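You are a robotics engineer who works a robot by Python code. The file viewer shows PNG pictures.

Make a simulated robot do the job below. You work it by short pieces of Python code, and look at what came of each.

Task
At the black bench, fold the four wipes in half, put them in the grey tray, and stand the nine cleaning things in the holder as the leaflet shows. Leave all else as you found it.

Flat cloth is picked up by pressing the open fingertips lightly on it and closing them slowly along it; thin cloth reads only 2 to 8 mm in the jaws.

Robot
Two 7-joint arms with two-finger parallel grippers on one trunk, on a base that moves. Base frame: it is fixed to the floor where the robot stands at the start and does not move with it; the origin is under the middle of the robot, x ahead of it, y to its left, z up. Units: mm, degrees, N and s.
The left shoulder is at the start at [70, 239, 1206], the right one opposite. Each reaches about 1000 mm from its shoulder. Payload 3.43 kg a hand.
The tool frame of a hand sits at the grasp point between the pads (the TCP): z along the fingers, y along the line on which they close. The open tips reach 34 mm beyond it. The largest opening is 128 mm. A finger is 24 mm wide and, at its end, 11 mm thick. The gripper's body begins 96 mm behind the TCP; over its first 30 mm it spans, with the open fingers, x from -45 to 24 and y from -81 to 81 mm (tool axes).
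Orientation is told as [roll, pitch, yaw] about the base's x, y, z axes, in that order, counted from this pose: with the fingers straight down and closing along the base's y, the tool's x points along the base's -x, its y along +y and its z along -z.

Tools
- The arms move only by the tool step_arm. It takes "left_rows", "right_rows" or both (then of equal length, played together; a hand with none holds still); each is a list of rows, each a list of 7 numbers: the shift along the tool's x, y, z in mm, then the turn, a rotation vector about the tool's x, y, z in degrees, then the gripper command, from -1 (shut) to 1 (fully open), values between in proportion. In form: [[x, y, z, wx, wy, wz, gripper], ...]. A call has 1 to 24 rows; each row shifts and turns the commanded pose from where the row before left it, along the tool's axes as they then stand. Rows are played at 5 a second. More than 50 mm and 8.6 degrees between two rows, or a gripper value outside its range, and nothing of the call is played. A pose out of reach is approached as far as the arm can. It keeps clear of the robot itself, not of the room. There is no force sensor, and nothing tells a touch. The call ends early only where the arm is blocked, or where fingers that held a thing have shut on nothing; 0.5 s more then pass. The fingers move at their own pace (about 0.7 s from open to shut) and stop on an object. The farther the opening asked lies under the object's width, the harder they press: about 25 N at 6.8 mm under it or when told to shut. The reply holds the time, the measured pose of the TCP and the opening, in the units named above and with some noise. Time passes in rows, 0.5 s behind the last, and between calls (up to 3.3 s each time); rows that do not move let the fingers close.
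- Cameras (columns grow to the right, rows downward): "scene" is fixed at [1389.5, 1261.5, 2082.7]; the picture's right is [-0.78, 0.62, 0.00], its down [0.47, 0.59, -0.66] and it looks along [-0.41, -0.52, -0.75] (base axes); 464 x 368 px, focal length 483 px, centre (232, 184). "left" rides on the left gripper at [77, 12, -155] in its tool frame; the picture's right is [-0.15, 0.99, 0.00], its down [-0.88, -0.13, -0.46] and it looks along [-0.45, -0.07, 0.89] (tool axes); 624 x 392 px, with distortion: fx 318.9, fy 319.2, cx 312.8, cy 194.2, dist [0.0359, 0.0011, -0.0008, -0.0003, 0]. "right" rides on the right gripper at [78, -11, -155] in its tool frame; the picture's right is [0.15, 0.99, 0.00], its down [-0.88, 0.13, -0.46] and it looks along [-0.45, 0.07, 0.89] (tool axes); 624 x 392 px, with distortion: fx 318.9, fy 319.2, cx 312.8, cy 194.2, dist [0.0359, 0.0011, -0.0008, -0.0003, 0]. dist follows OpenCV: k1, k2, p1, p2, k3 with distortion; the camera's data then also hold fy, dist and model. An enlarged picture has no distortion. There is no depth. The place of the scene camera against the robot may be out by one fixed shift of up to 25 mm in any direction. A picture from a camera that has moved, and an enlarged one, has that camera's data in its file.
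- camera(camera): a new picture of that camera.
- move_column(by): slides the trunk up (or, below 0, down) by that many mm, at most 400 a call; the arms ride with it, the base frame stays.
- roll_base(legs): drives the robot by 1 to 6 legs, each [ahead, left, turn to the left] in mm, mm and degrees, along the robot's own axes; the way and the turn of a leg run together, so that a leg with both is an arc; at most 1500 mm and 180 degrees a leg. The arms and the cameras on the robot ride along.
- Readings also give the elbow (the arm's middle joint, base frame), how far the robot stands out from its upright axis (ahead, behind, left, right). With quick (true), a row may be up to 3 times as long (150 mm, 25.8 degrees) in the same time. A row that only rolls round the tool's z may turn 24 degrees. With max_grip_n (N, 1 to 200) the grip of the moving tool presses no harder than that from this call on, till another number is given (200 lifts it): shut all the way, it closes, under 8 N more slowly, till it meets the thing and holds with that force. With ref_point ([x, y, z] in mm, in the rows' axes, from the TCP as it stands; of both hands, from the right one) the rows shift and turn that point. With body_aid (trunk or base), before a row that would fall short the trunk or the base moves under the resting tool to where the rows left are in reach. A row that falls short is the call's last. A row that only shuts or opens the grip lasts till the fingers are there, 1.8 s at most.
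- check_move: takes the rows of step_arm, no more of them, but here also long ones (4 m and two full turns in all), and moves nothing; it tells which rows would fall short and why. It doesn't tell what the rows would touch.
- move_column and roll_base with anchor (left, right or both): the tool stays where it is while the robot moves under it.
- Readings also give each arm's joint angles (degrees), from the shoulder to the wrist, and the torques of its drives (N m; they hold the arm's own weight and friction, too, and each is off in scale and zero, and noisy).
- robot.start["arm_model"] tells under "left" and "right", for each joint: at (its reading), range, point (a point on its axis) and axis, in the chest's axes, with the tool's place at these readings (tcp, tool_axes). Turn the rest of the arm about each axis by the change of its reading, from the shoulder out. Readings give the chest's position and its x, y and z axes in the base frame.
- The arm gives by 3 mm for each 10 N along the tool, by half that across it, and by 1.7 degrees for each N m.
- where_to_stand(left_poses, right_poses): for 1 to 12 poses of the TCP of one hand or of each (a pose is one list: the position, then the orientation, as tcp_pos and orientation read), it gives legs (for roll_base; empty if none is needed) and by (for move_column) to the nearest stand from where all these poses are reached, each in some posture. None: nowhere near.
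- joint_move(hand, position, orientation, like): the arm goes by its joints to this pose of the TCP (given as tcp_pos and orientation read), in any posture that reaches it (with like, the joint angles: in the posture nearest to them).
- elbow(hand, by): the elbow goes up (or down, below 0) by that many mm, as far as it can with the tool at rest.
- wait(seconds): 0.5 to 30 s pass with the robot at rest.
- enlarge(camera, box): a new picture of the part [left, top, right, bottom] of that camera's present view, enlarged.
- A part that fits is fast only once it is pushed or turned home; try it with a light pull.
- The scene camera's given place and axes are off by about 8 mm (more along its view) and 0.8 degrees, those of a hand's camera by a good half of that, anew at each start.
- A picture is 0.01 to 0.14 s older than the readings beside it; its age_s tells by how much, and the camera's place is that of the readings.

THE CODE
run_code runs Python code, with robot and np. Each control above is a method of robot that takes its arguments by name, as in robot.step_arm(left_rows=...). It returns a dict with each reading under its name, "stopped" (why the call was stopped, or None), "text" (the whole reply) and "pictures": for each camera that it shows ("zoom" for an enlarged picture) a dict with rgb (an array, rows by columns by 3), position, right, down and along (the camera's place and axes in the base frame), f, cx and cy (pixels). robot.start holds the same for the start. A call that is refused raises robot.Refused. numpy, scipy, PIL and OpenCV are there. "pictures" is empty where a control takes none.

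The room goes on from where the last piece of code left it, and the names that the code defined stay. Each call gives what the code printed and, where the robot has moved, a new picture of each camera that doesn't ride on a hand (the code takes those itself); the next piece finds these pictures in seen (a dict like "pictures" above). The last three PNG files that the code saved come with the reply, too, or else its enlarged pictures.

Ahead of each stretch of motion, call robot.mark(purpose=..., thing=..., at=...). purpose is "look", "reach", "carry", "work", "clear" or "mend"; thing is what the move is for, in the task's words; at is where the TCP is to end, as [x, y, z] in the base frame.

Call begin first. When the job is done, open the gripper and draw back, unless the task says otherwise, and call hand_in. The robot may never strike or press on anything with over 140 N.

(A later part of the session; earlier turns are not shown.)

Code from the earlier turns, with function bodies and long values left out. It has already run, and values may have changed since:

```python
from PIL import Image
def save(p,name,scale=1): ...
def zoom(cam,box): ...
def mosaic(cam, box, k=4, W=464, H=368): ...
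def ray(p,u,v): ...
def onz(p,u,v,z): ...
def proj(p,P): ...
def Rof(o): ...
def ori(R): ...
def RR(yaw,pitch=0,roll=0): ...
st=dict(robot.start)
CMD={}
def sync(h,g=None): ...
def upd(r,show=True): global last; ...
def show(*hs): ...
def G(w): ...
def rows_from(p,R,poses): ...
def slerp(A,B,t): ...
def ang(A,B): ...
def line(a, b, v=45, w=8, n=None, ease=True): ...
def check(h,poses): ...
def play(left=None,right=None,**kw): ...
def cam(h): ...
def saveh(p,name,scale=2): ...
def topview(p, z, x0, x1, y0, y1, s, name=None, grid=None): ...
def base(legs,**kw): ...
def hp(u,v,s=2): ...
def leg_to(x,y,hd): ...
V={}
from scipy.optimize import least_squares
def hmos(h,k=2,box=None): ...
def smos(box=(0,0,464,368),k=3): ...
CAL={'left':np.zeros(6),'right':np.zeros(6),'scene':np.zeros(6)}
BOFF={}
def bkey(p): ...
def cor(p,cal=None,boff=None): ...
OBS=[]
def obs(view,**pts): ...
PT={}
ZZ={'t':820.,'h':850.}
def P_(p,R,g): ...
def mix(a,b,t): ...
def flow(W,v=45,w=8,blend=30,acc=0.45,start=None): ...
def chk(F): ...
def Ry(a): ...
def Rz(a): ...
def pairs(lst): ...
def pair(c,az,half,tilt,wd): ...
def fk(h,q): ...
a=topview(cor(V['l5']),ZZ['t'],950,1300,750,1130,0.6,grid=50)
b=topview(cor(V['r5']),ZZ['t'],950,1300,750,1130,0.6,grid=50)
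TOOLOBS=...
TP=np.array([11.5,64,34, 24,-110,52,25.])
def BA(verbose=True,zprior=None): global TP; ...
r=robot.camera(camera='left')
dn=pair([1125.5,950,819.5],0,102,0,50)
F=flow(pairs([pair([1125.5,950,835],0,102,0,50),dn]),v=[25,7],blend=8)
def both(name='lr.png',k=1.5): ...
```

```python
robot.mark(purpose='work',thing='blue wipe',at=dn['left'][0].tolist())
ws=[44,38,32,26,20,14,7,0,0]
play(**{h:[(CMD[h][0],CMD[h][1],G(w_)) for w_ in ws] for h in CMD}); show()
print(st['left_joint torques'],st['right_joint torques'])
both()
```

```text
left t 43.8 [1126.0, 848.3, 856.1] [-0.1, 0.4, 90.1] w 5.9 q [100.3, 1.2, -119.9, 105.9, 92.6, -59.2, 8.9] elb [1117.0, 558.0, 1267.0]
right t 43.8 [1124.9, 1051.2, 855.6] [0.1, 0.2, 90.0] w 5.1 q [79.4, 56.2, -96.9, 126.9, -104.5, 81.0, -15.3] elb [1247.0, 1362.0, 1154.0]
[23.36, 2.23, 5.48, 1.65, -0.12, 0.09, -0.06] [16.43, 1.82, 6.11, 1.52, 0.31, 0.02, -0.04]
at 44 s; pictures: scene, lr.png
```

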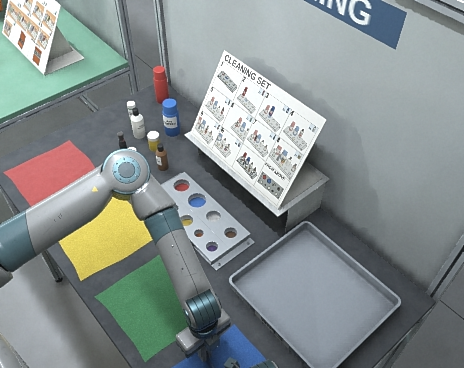

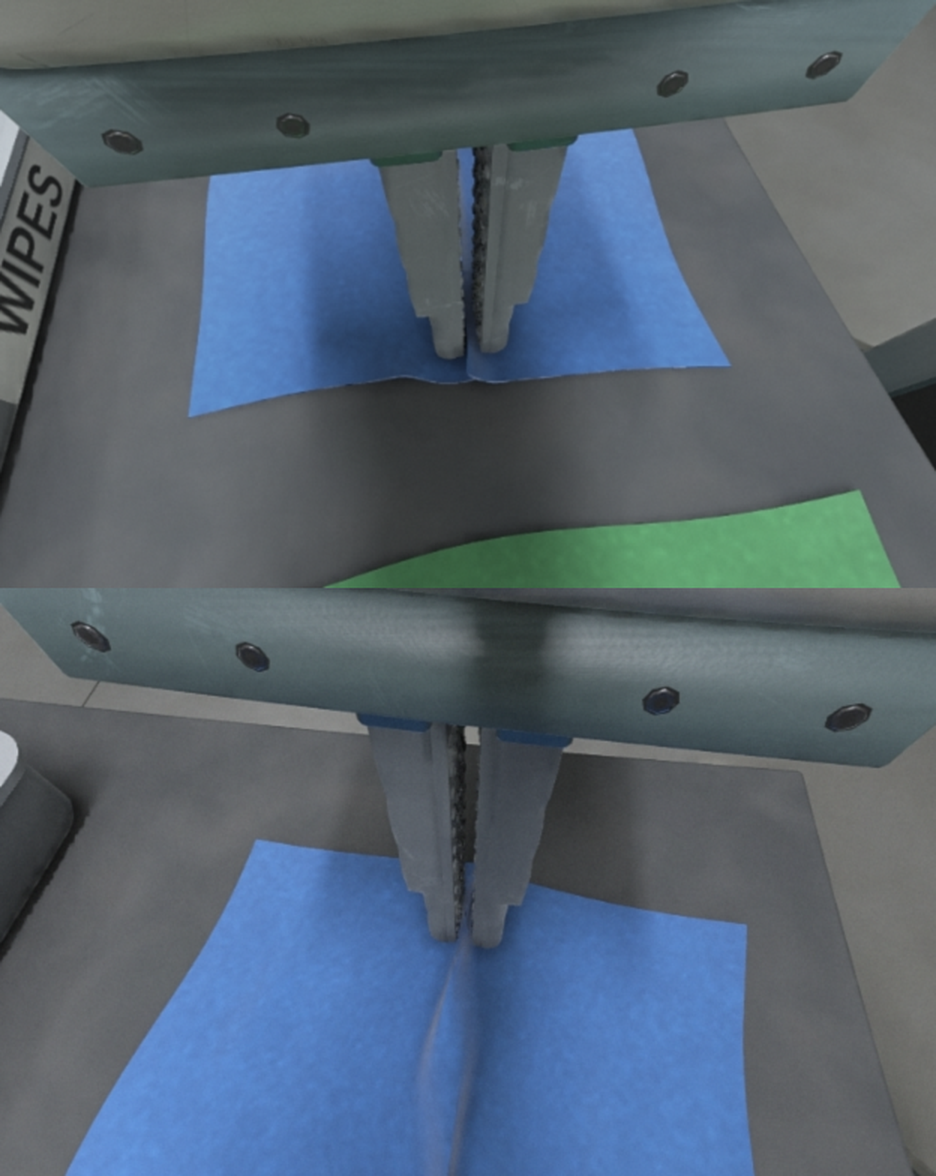

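```python
V['l6']=hmos('left'); V['r6']=hmos('right')
a=topview(cor(V['l6']),ZZ['t'],950,1300,750,1130,0.6,grid=50); b=topview(cor(V['r6']),ZZ['t'],950,1300,750,1130,0.6,grid=50)
Image.fromarray(np.hstack([a,b])).save('top.png')
```

```text
at 44 s; pictures: top.png
```

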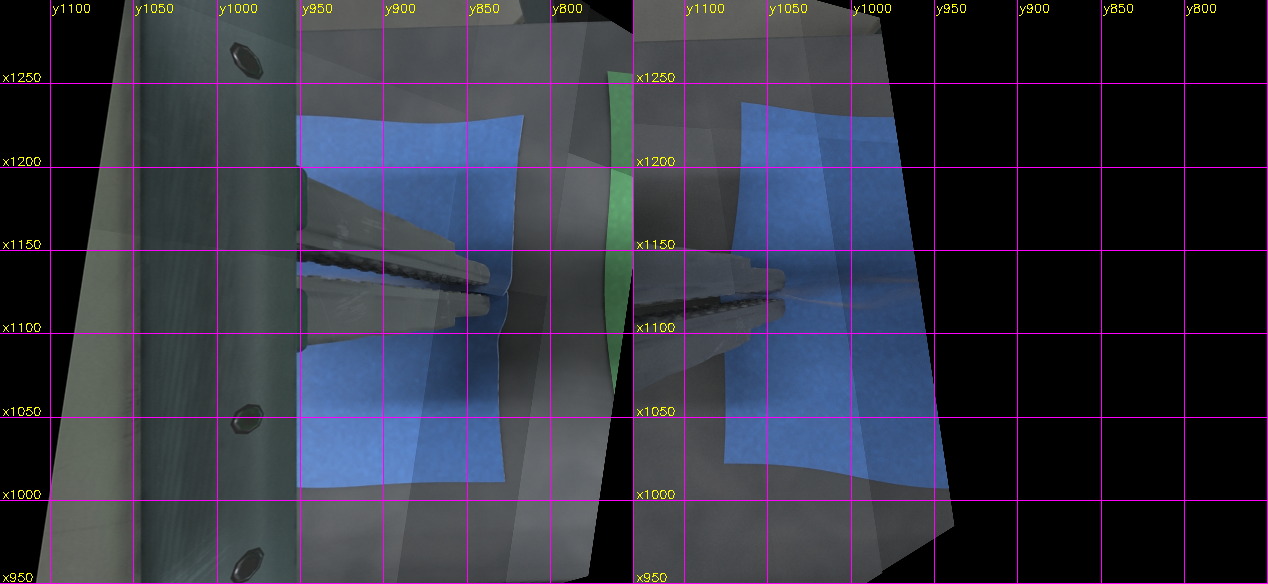

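```python
up=pair([1060,935,990],0,102,5,0)
F=flow(pairs([pair([1125.5,950,985],0,102,0,0),up]),v=[28,35],blend=45)
robot.mark(purpose='work',thing='blue wipe',at=up['left'][0].tolist())
play(**F); show()
both()
save(smos((130,200,420,368),4),'s.png')
```

```text
left t 46.2 [1063.3, 833.3, 1024.5] [4.7, 0.1, 90.1] w 2.2 q [113.5, 7.3, -109.8, 102.6, 105.2, -69.6, -3.1] elb [1146.0, 516.0, 1367.0]
right t 46.2 [1062.6, 1037.6, 1024.3] [4.7, 0.4, 90.1] w 2.4 q [95.9, 53.0, -88.2, 121.6, -88.1, 91.8, -18.9] elb [1225.0, 1345.0, 1237.0]
at 47 s; pictures: scene, lr.png, s.png
```

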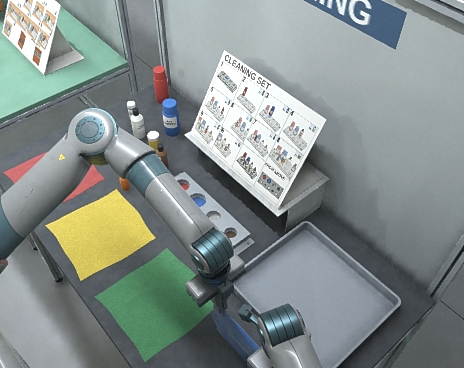

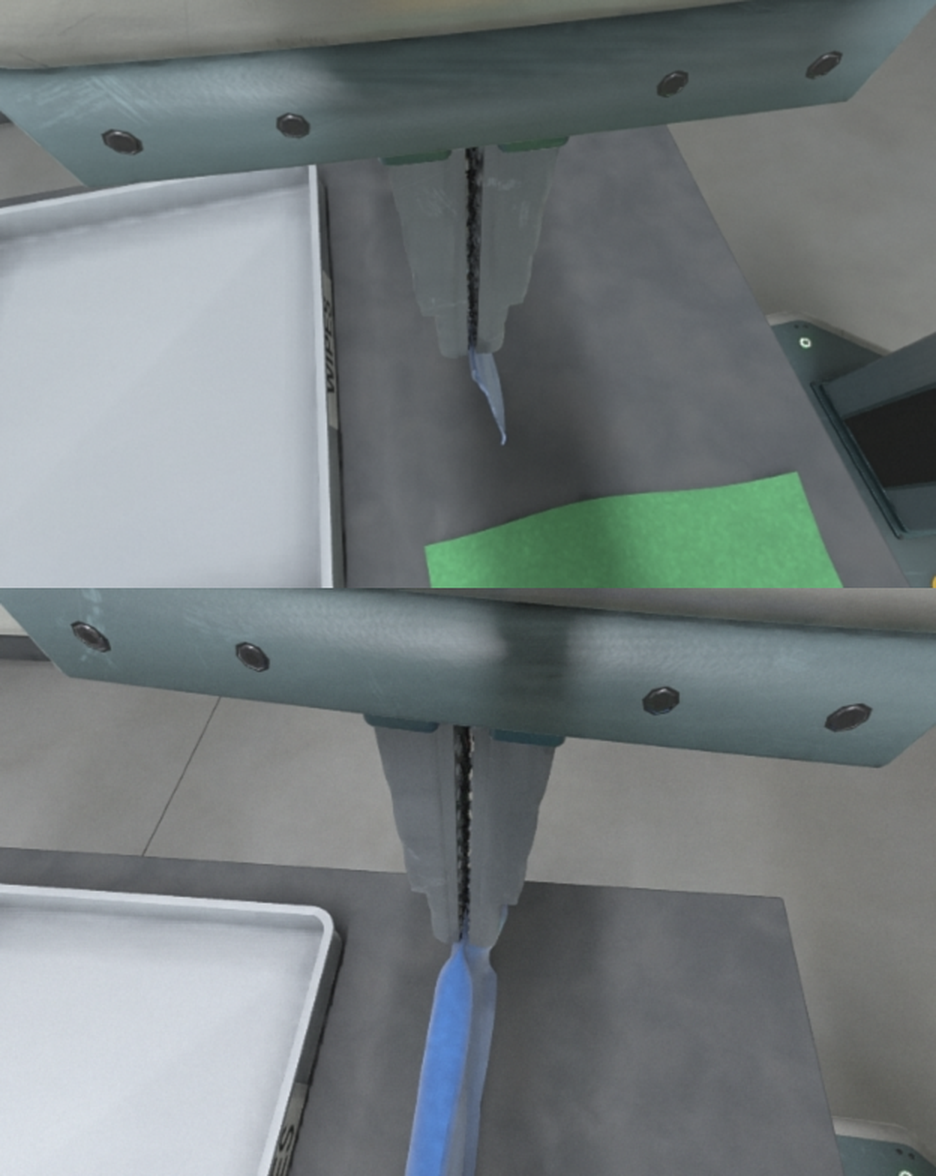

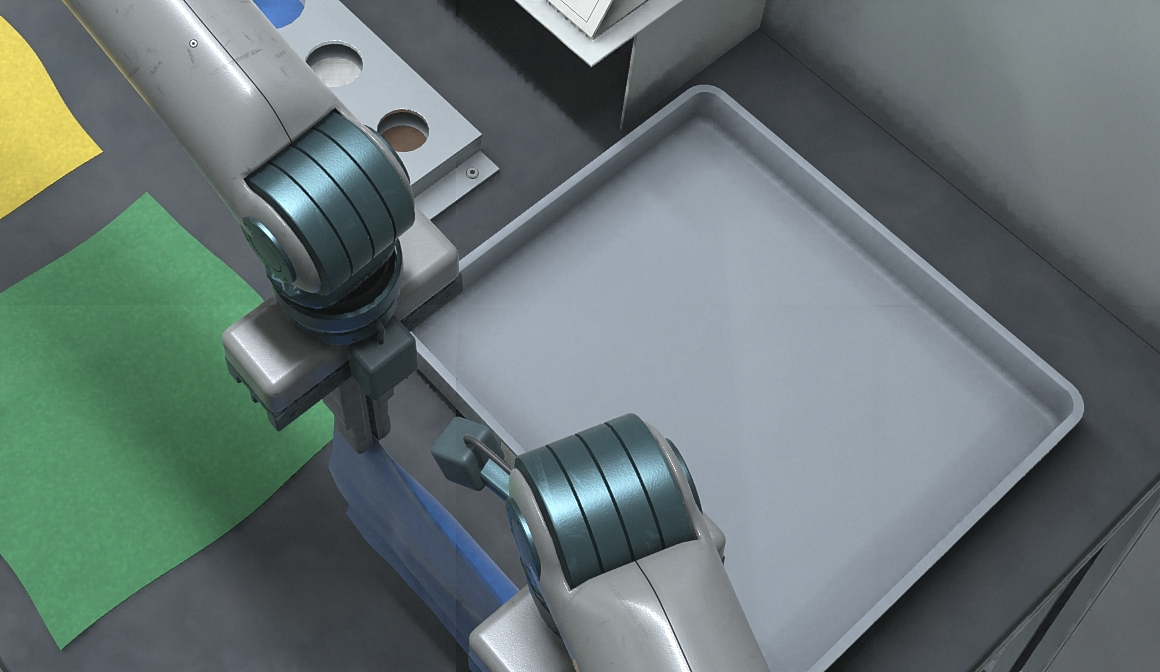

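```python
V['l7']=hmos('left'); V['r7']=hmos('right')
ims=[topview(cor(V[k]),859,580,1000,660,1120,0.9,grid=50) for k in ('S0','l7','r7','r4','r5','l5')]
Image.fromarray(np.vstack([np.hstack(ims[:3]),np.hstack(ims[3:])])).save('top.png')
```

```text
at 47 s; pictures: top.png
```

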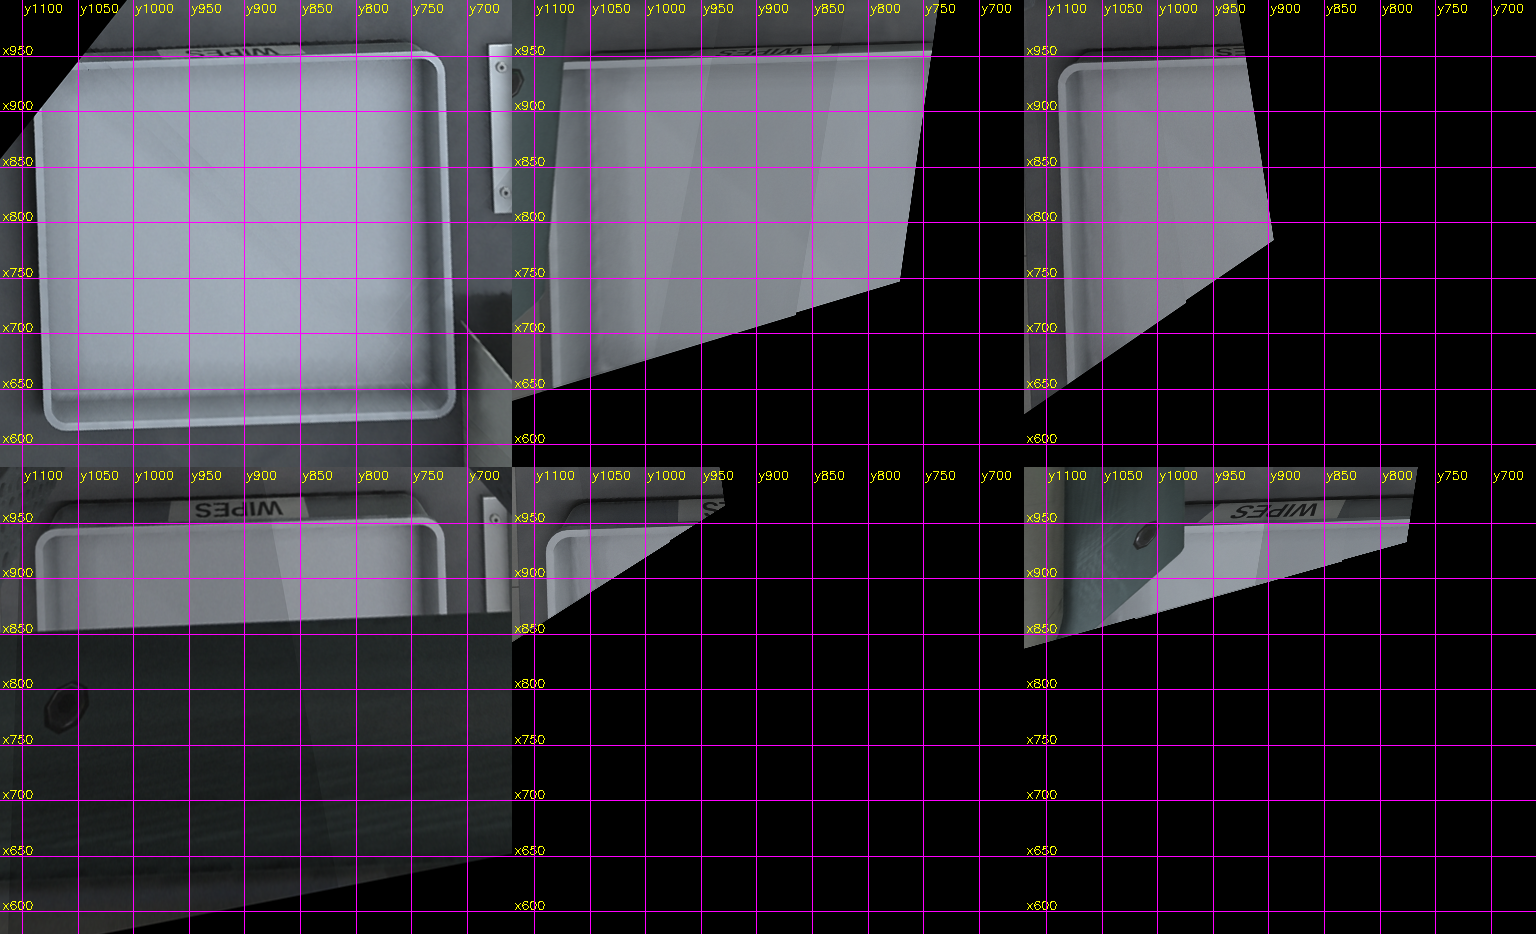

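```python
def lay_path(xe,zf,y=897,az=1.8,half=102):
    # xe: x of the tips at the end, zf: height of what it is laid on
    return [pair([xe-50,y,zf+160],az,half,30,0),pair([xe-135,y,zf+128],az,half,42,0),pair([xe-95,y,zf+98],az,half,40,0),pair([xe-20,y,zf+28],az,half,34,0),pair([xe,y,zf+14],az,half,33,0)]
LP=lay_path(812,824)
F=flow(pairs(LP),v=[42,30,20,20,14],blend=[50,25,20,15])
print(chk(F))
```

```text
(20, 'every row is in reach')
at 47 s; pictures: scene
```

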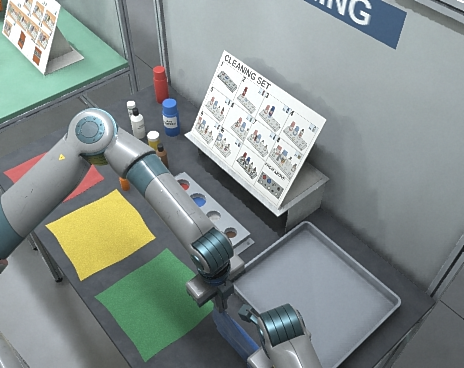

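```python
robot.mark(purpose='carry',thing='blue wipe',at=LP[-1]['left'][0].tolist())
play(**F); show(); print(LP[-1]['left'][0],LP[-1]['right'][0],st['chest position'])
both()
save(smos((200,200,420,368),4),'s.png')
```

```text
left t 51.3 [833.6, 794.1, 866.9] [33.0, 0.1, 92.2] w 2.2 q [95.6, 3.5, -122.7, 77.9, 64.5, -53.8, 0.9] elb [1114.0, 540.0, 1230.0]
right t 51.3 [827.0, 998.6, 866.5] [33.1, 0.2, 91.7] w 2.4 q [78.5, 38.9, -93.6, 93.0, -130.3, 63.0, -23.8] elb [1165.0, 1264.0, 1133.0]
[833.7 795.6 866.5] [827.3 999.5 866.5] [1595.7, 800.6, 1205.3]
at 51 s; pictures: scene, lr.png, s.png
```

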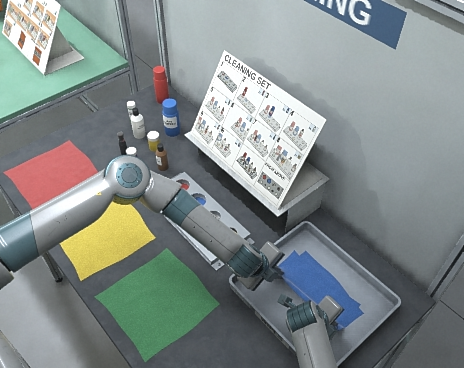

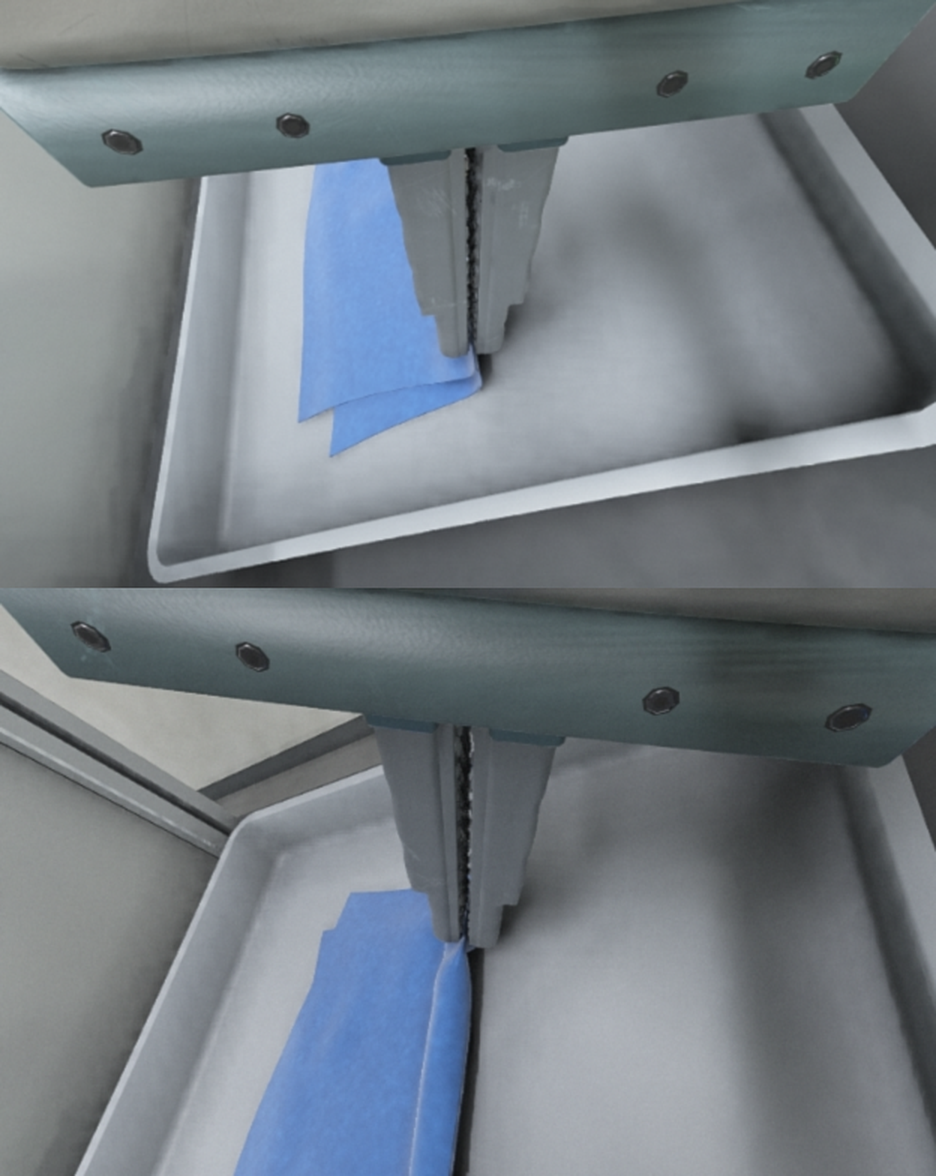

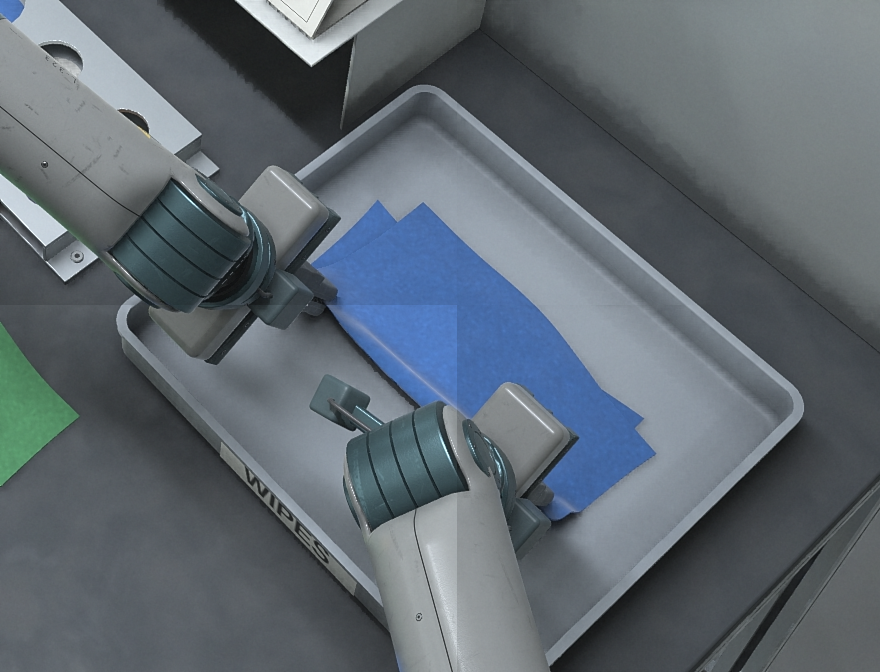

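```python
V['l8']=hmos('left'); V['r8']=hmos('right'); V['S8']=smos((200,200,420,368),4)
ims=[topview(cor(V[k]),826,640,880,740,1060,0.6,grid=50) for k in ('S8','l8','r8')]
Image.fromarray(np.hstack(ims)).save('top.png')
save(hmos('left',4,(230,60,450,230)),'l.png'); save(hmos('right',4,(260,0,480,230)),'r.png')
```

```text
at 51 s; pictures: top.png, l.png, r.png
```

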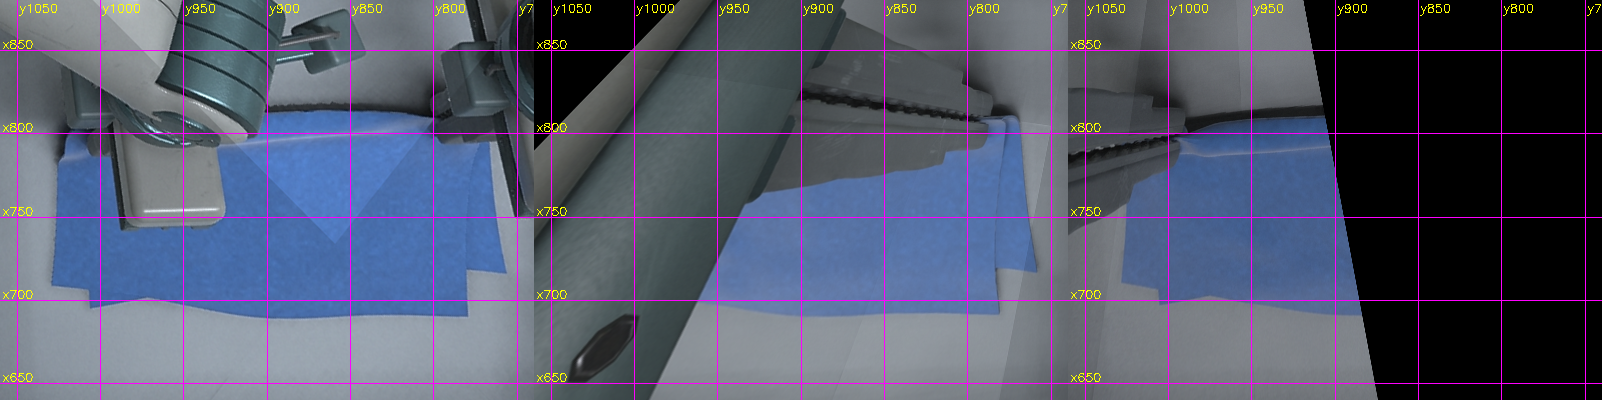

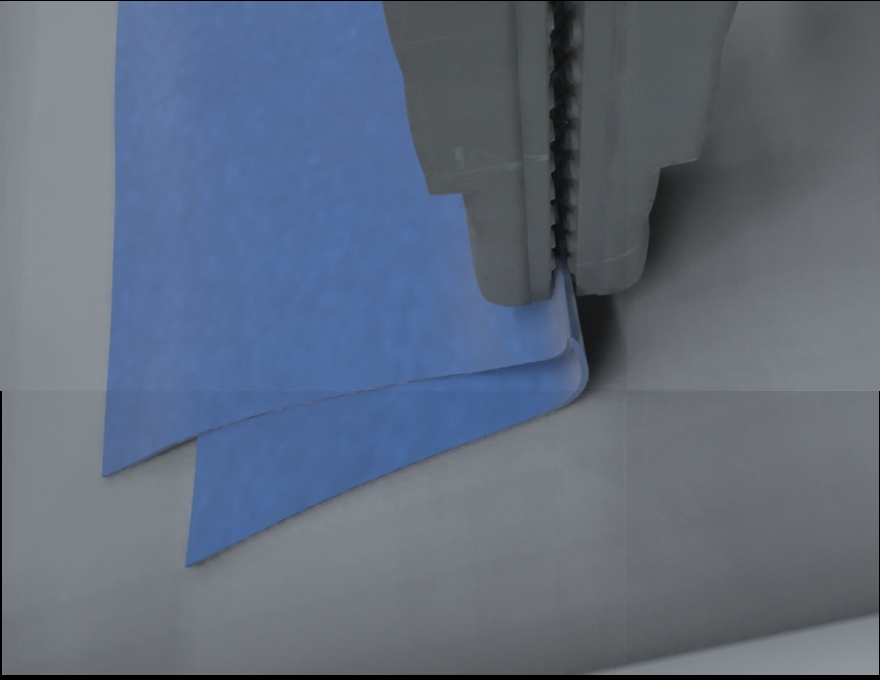

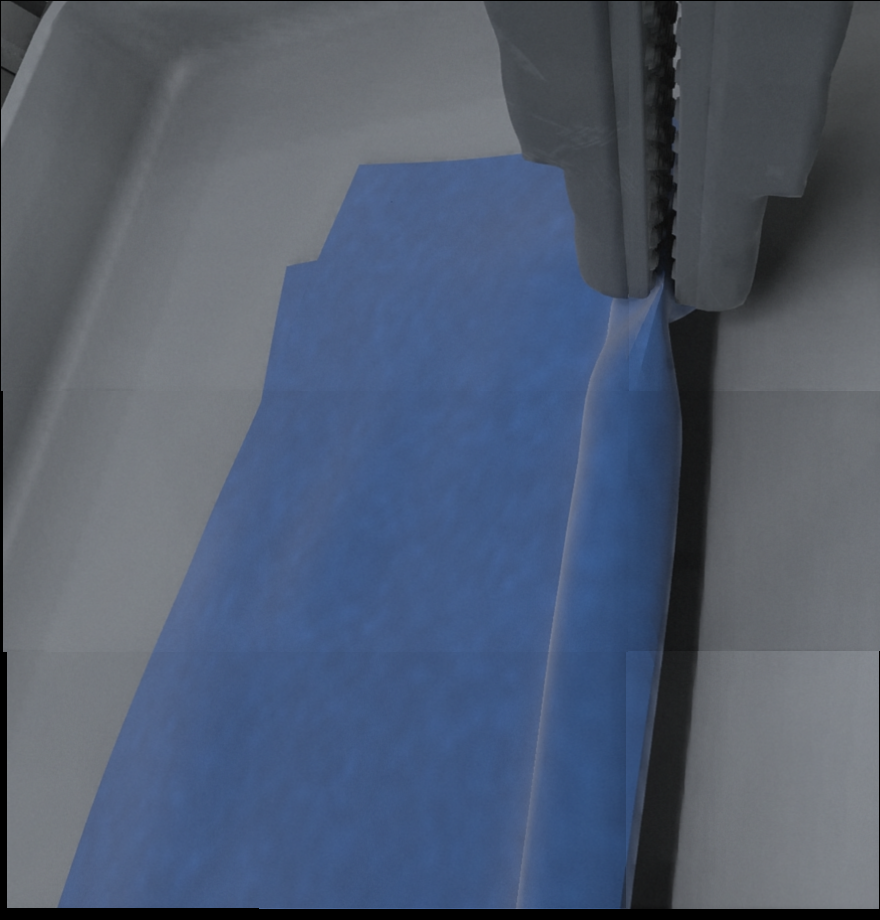

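```python
def release_path(xe,zf,y=897,az=1.8,half=102):
    return [pair([xe+2,y,zf+17],az,half,33,18),pair([xe+40,y,zf+50],az,half,30,24),pair([xe+60,y,zf+110],az,half,18,40)]
RP=release_path(812,824)
F=flow(pairs(RP[1:]),v=[18,35],blend=20,start=RP[0])
F={h:[mix(tuple(CMD[h]),RP[0][h],0.6),RP[0][h],RP[0][h]]+F[h] for h in F}
robot.mark(purpose='clear',thing='blue wipe',at=RP[-1]['left'][0].tolist())
play(**F); show()
V['l9']=hmos('left'); V['r9']=hmos('right'); V['S9']=smos((200,200,420,368),4)
ims=[topview(cor(V[k]),826,640,880,740,1060,0.6,grid=50) for k in ('S9','l9','r9')]
Image.fromarray(np.hstack(ims)).save('top.png')
save(V['l9'],'l.png'); save(V['r9'],'r.png')
```

```text
left t 53.7 [886.3, 794.9, 966.4] [17.9, 0.2, 92.0] w 40.3 q [104.1, 6.8, -114.5, 81.4, 89.6, -64.7, -15.0] elb [1124.0, 517.0, 1297.0]
right t 53.7 [879.5, 999.3, 966.7] [18.0, 0.5, 92.0] w 40.3 q [89.5, 40.3, -90.9, 96.1, -105.8, 78.4, -31.9] elb [1163.0, 1272.0, 1202.0]
at 54 s; pictures: scene, top.png, l.png, r.png
```

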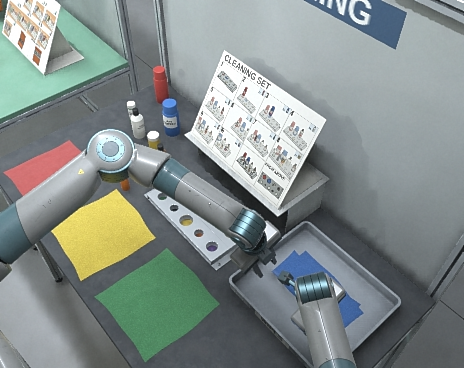

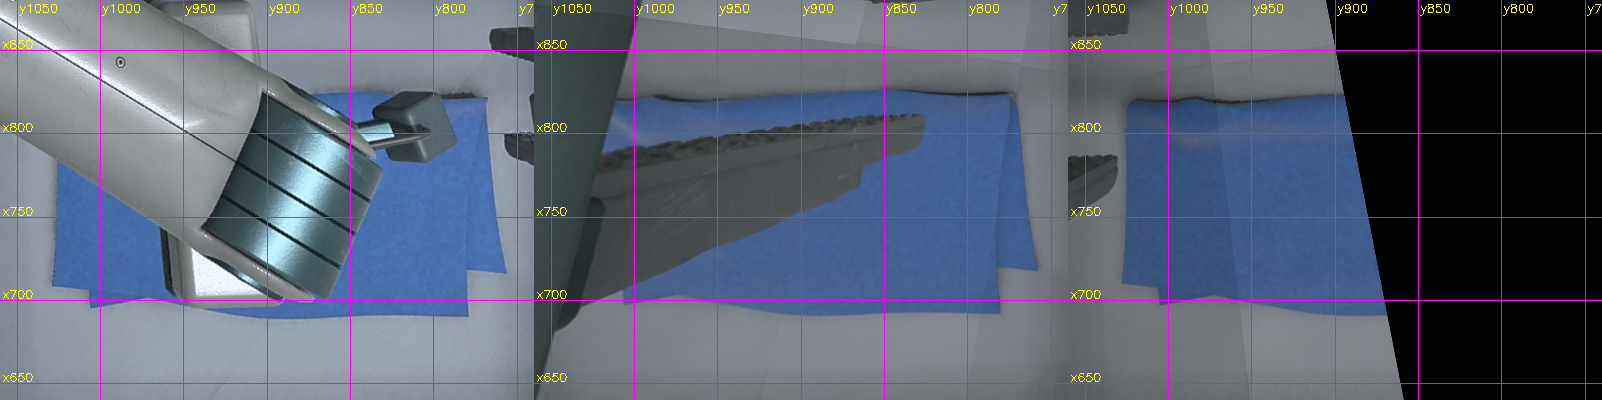

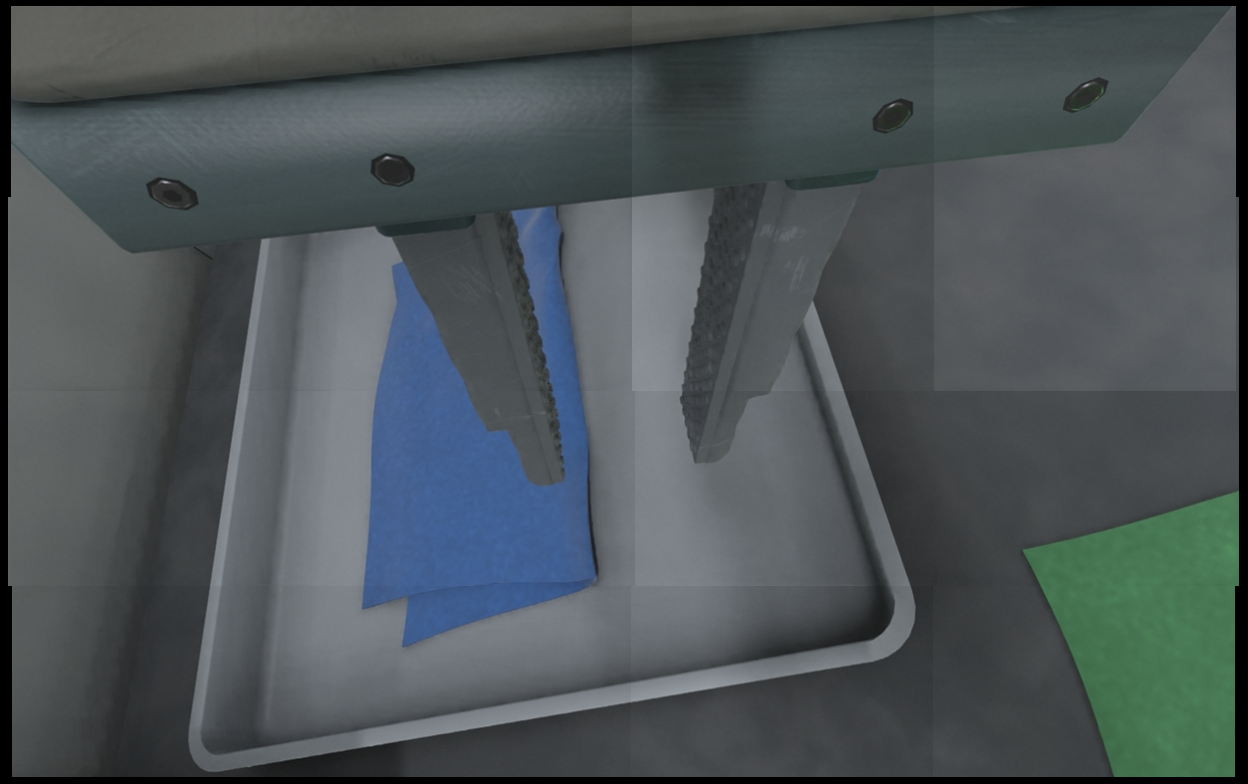

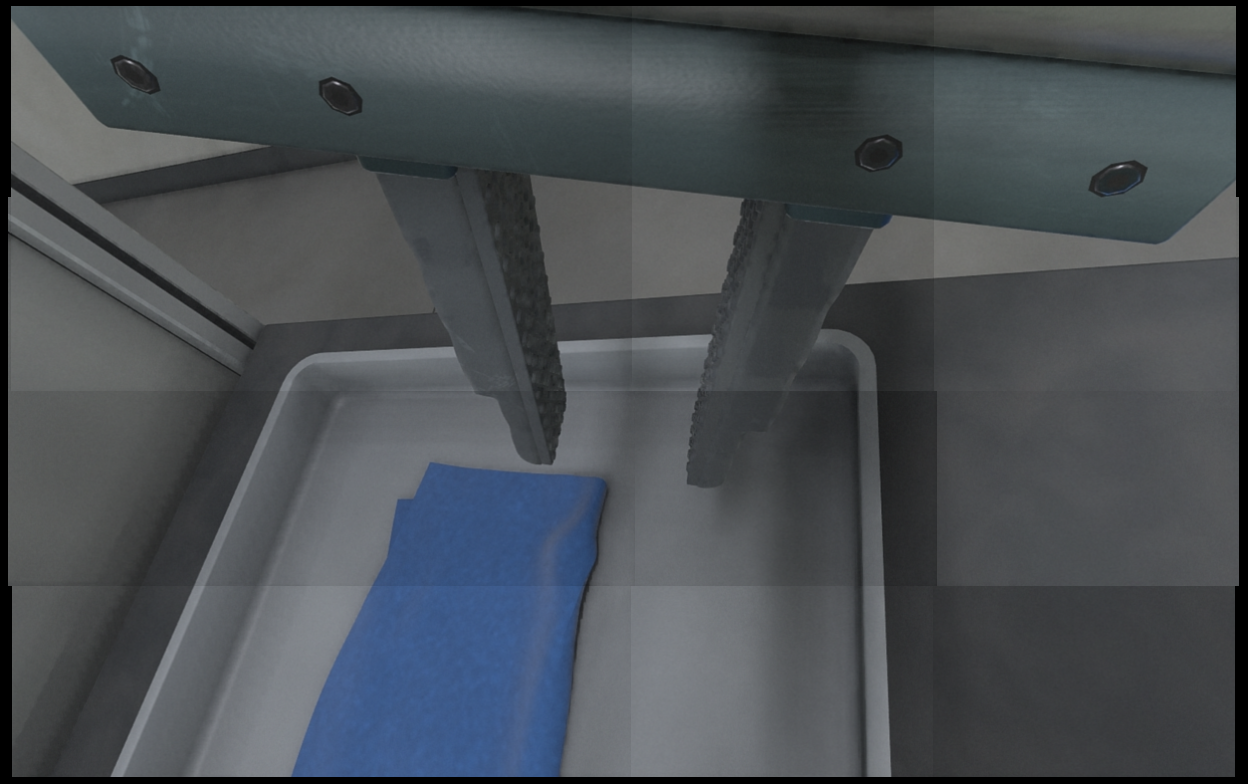

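```python
def enh(p,name,g=2.0):
    a=np.asarray(p['rgb']).astype(float); m=a[a.sum(2)>20].mean()
    Image.fromarray(np.clip((a-m)*g+128,0,255).astype(np.uint8)).save(name)
enh(hmos('left',6,(300,55,460,190)),'l.png'); enh(hmos('right',6,(300,0,480,175)),'r.png')
save(smos((262,240,372,335),6),'s.png')
```

```text
at 54 s; pictures: l.png, r.png, s.png
```

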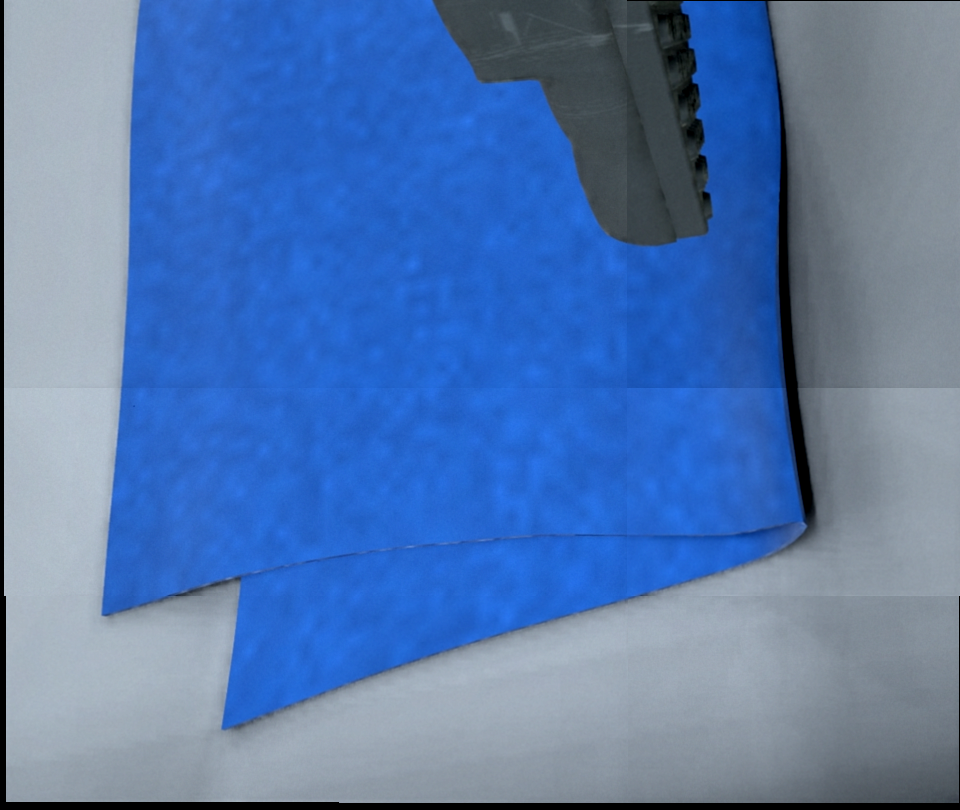

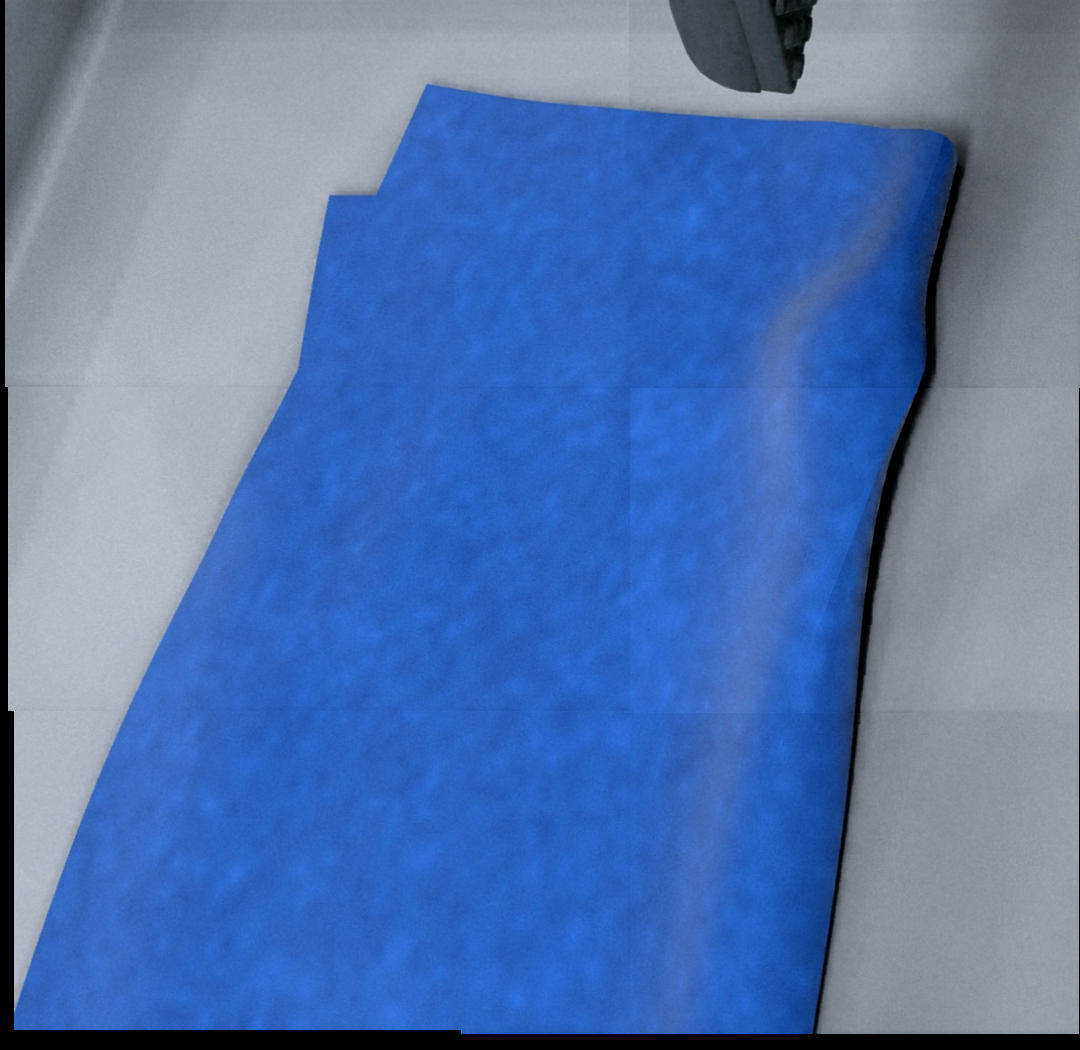

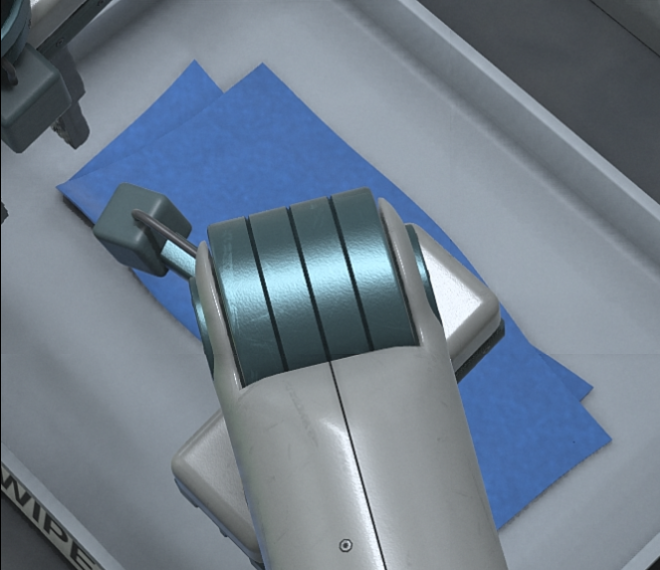

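```python
def tri(lst):
    A=np.zeros((3,3));b=np.zeros(3)
    for k,uv in lst:
        p=cor(V[k]); d=ray(p,*uv); M=np.eye(3)-np.outer(d,d); A+=M;b+=M@p['position']
    X=np.linalg.solve(A,b); return X,[np.round(proj(cor(V[k]),X)[0]-uv,1) for k,uv in lst]
print(tri([('l9',(392,265)),('r9',(397,499))]))
def one(h,c,az,tilt,wd): return pair(c,az,0,tilt,wd)[h]
a=one('left',[780,815,850],0,16,0); b=one('left',[776,815,827],0,16,0)
F=flow({'left':[a,b]},v=[35,8],blend=8); print(chk(F))
robot.mark(purpose='mend',thing='blue wipe',at=b[0].tolist())
play(**F); show('left'); print(b[0],st['left_joint torques'])
save(hmos('left'),'l.png')
```

```text
(array([ 699.6, 1004.2,  828.5]), [array([-0.5, -0.1]), array([0.5, 0.2])])
(8, 'every row is in reach')
left t 55.8 [784.8, 813.6, 862.6] [16.0, 0.3, 90.3] w 0.0 q [87.1, -6.6, -110.8, 39.4, 92.0, -63.5, -43.2] elb [1118.0, 618.0, 1173.0]
[785.4 815.  859.7] [28.58, 1.45, 3.98, 0.03, -0.13, 0.56, -0.07]
at 56 s; pictures: scene, l.png
```

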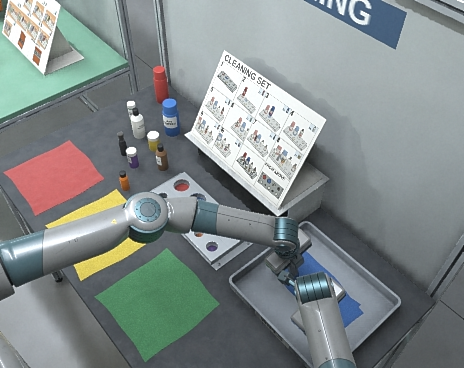

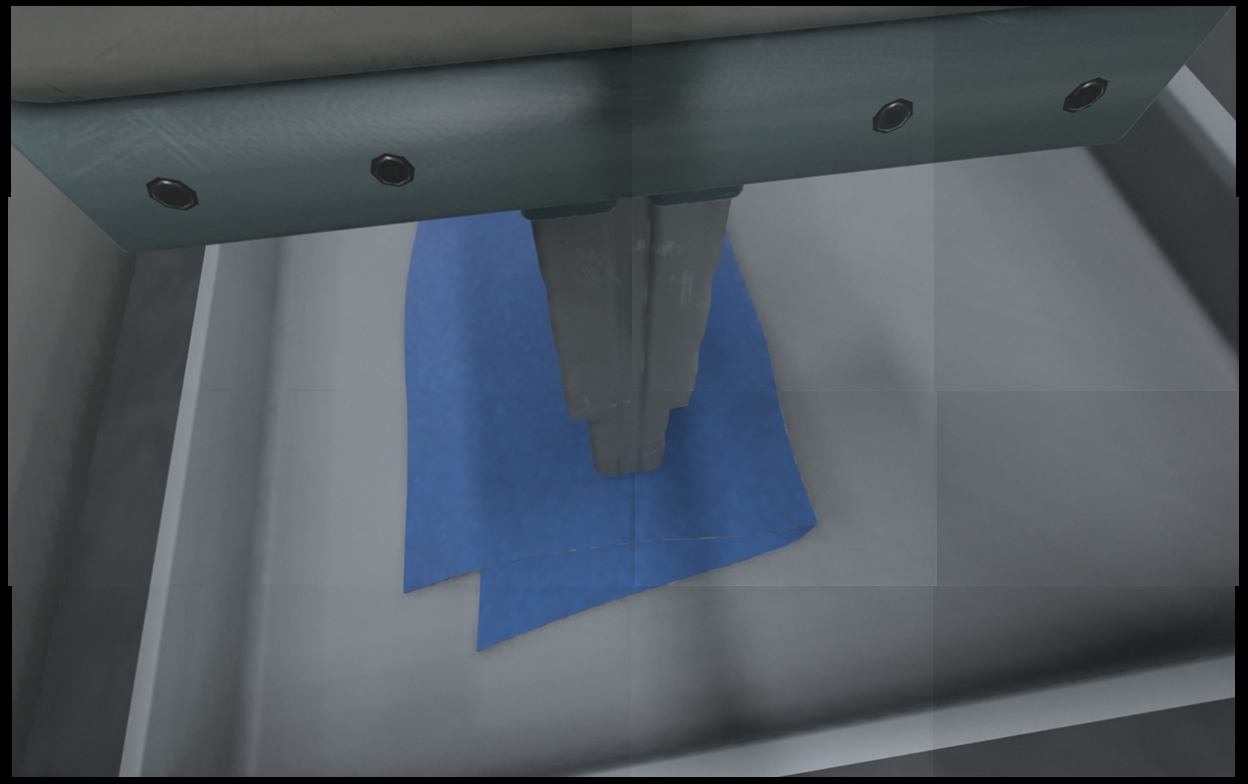

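```python
c=one('left',[794,810,828.3],2,16,0)
play(left=line(tuple(CMD['left']),c,n=4,ease=False)); show('left'); print(c[0])
V['l10']=hmos('left'); save(V['l10'],'l.png')
topview(cor(V['l10']),828,640,880,720,1060,0.5,'top.png',grid=50);
```

```text
left t 57.1 [802.2, 809.2, 862.6] [16.3, 0.0, 92.1] w 0.0 q [89.9, -3.5, -114.6, 49.1, 92.3, -61.4, -34.7] elb [1114.0, 594.0, 1190.0]
[803.4 810.3 861. ]
at 57 s; pictures: scene, l.png, top.png
```

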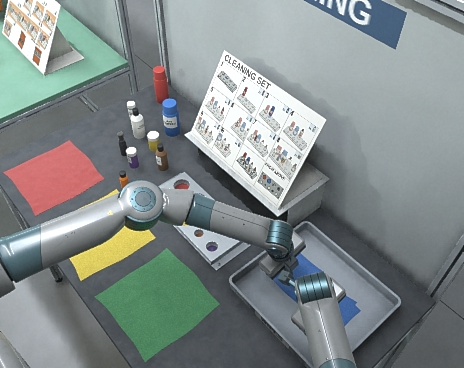

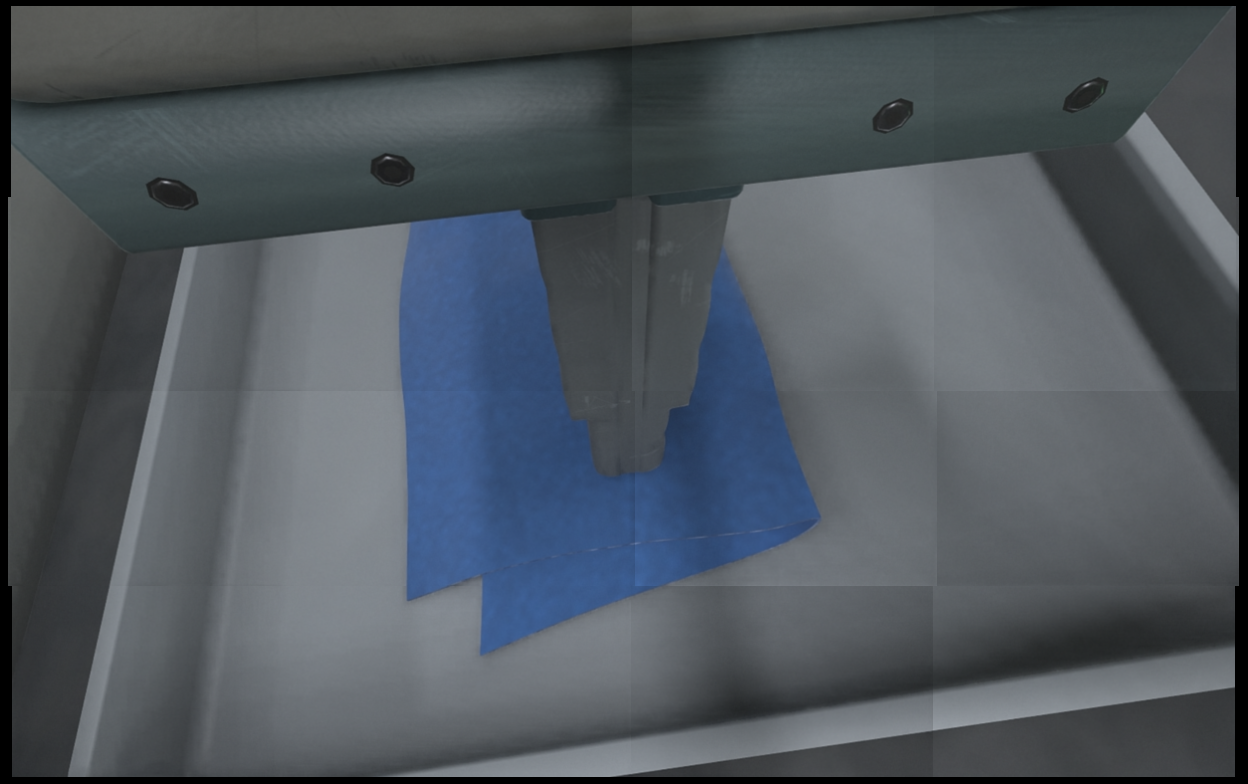

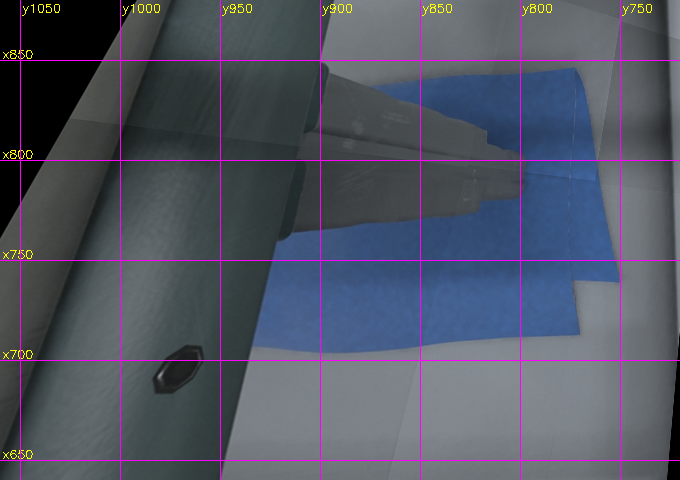

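```python
V['r10']=hmos('right')
save(V['l7'],'l.png'); save(V['r10'],'r.png')
topview(cor(V['r10']),828,640,880,720,1060,0.5,'top.png',grid=50);
```

```text
at 57 s; pictures: l.png, r.png, top.png
```

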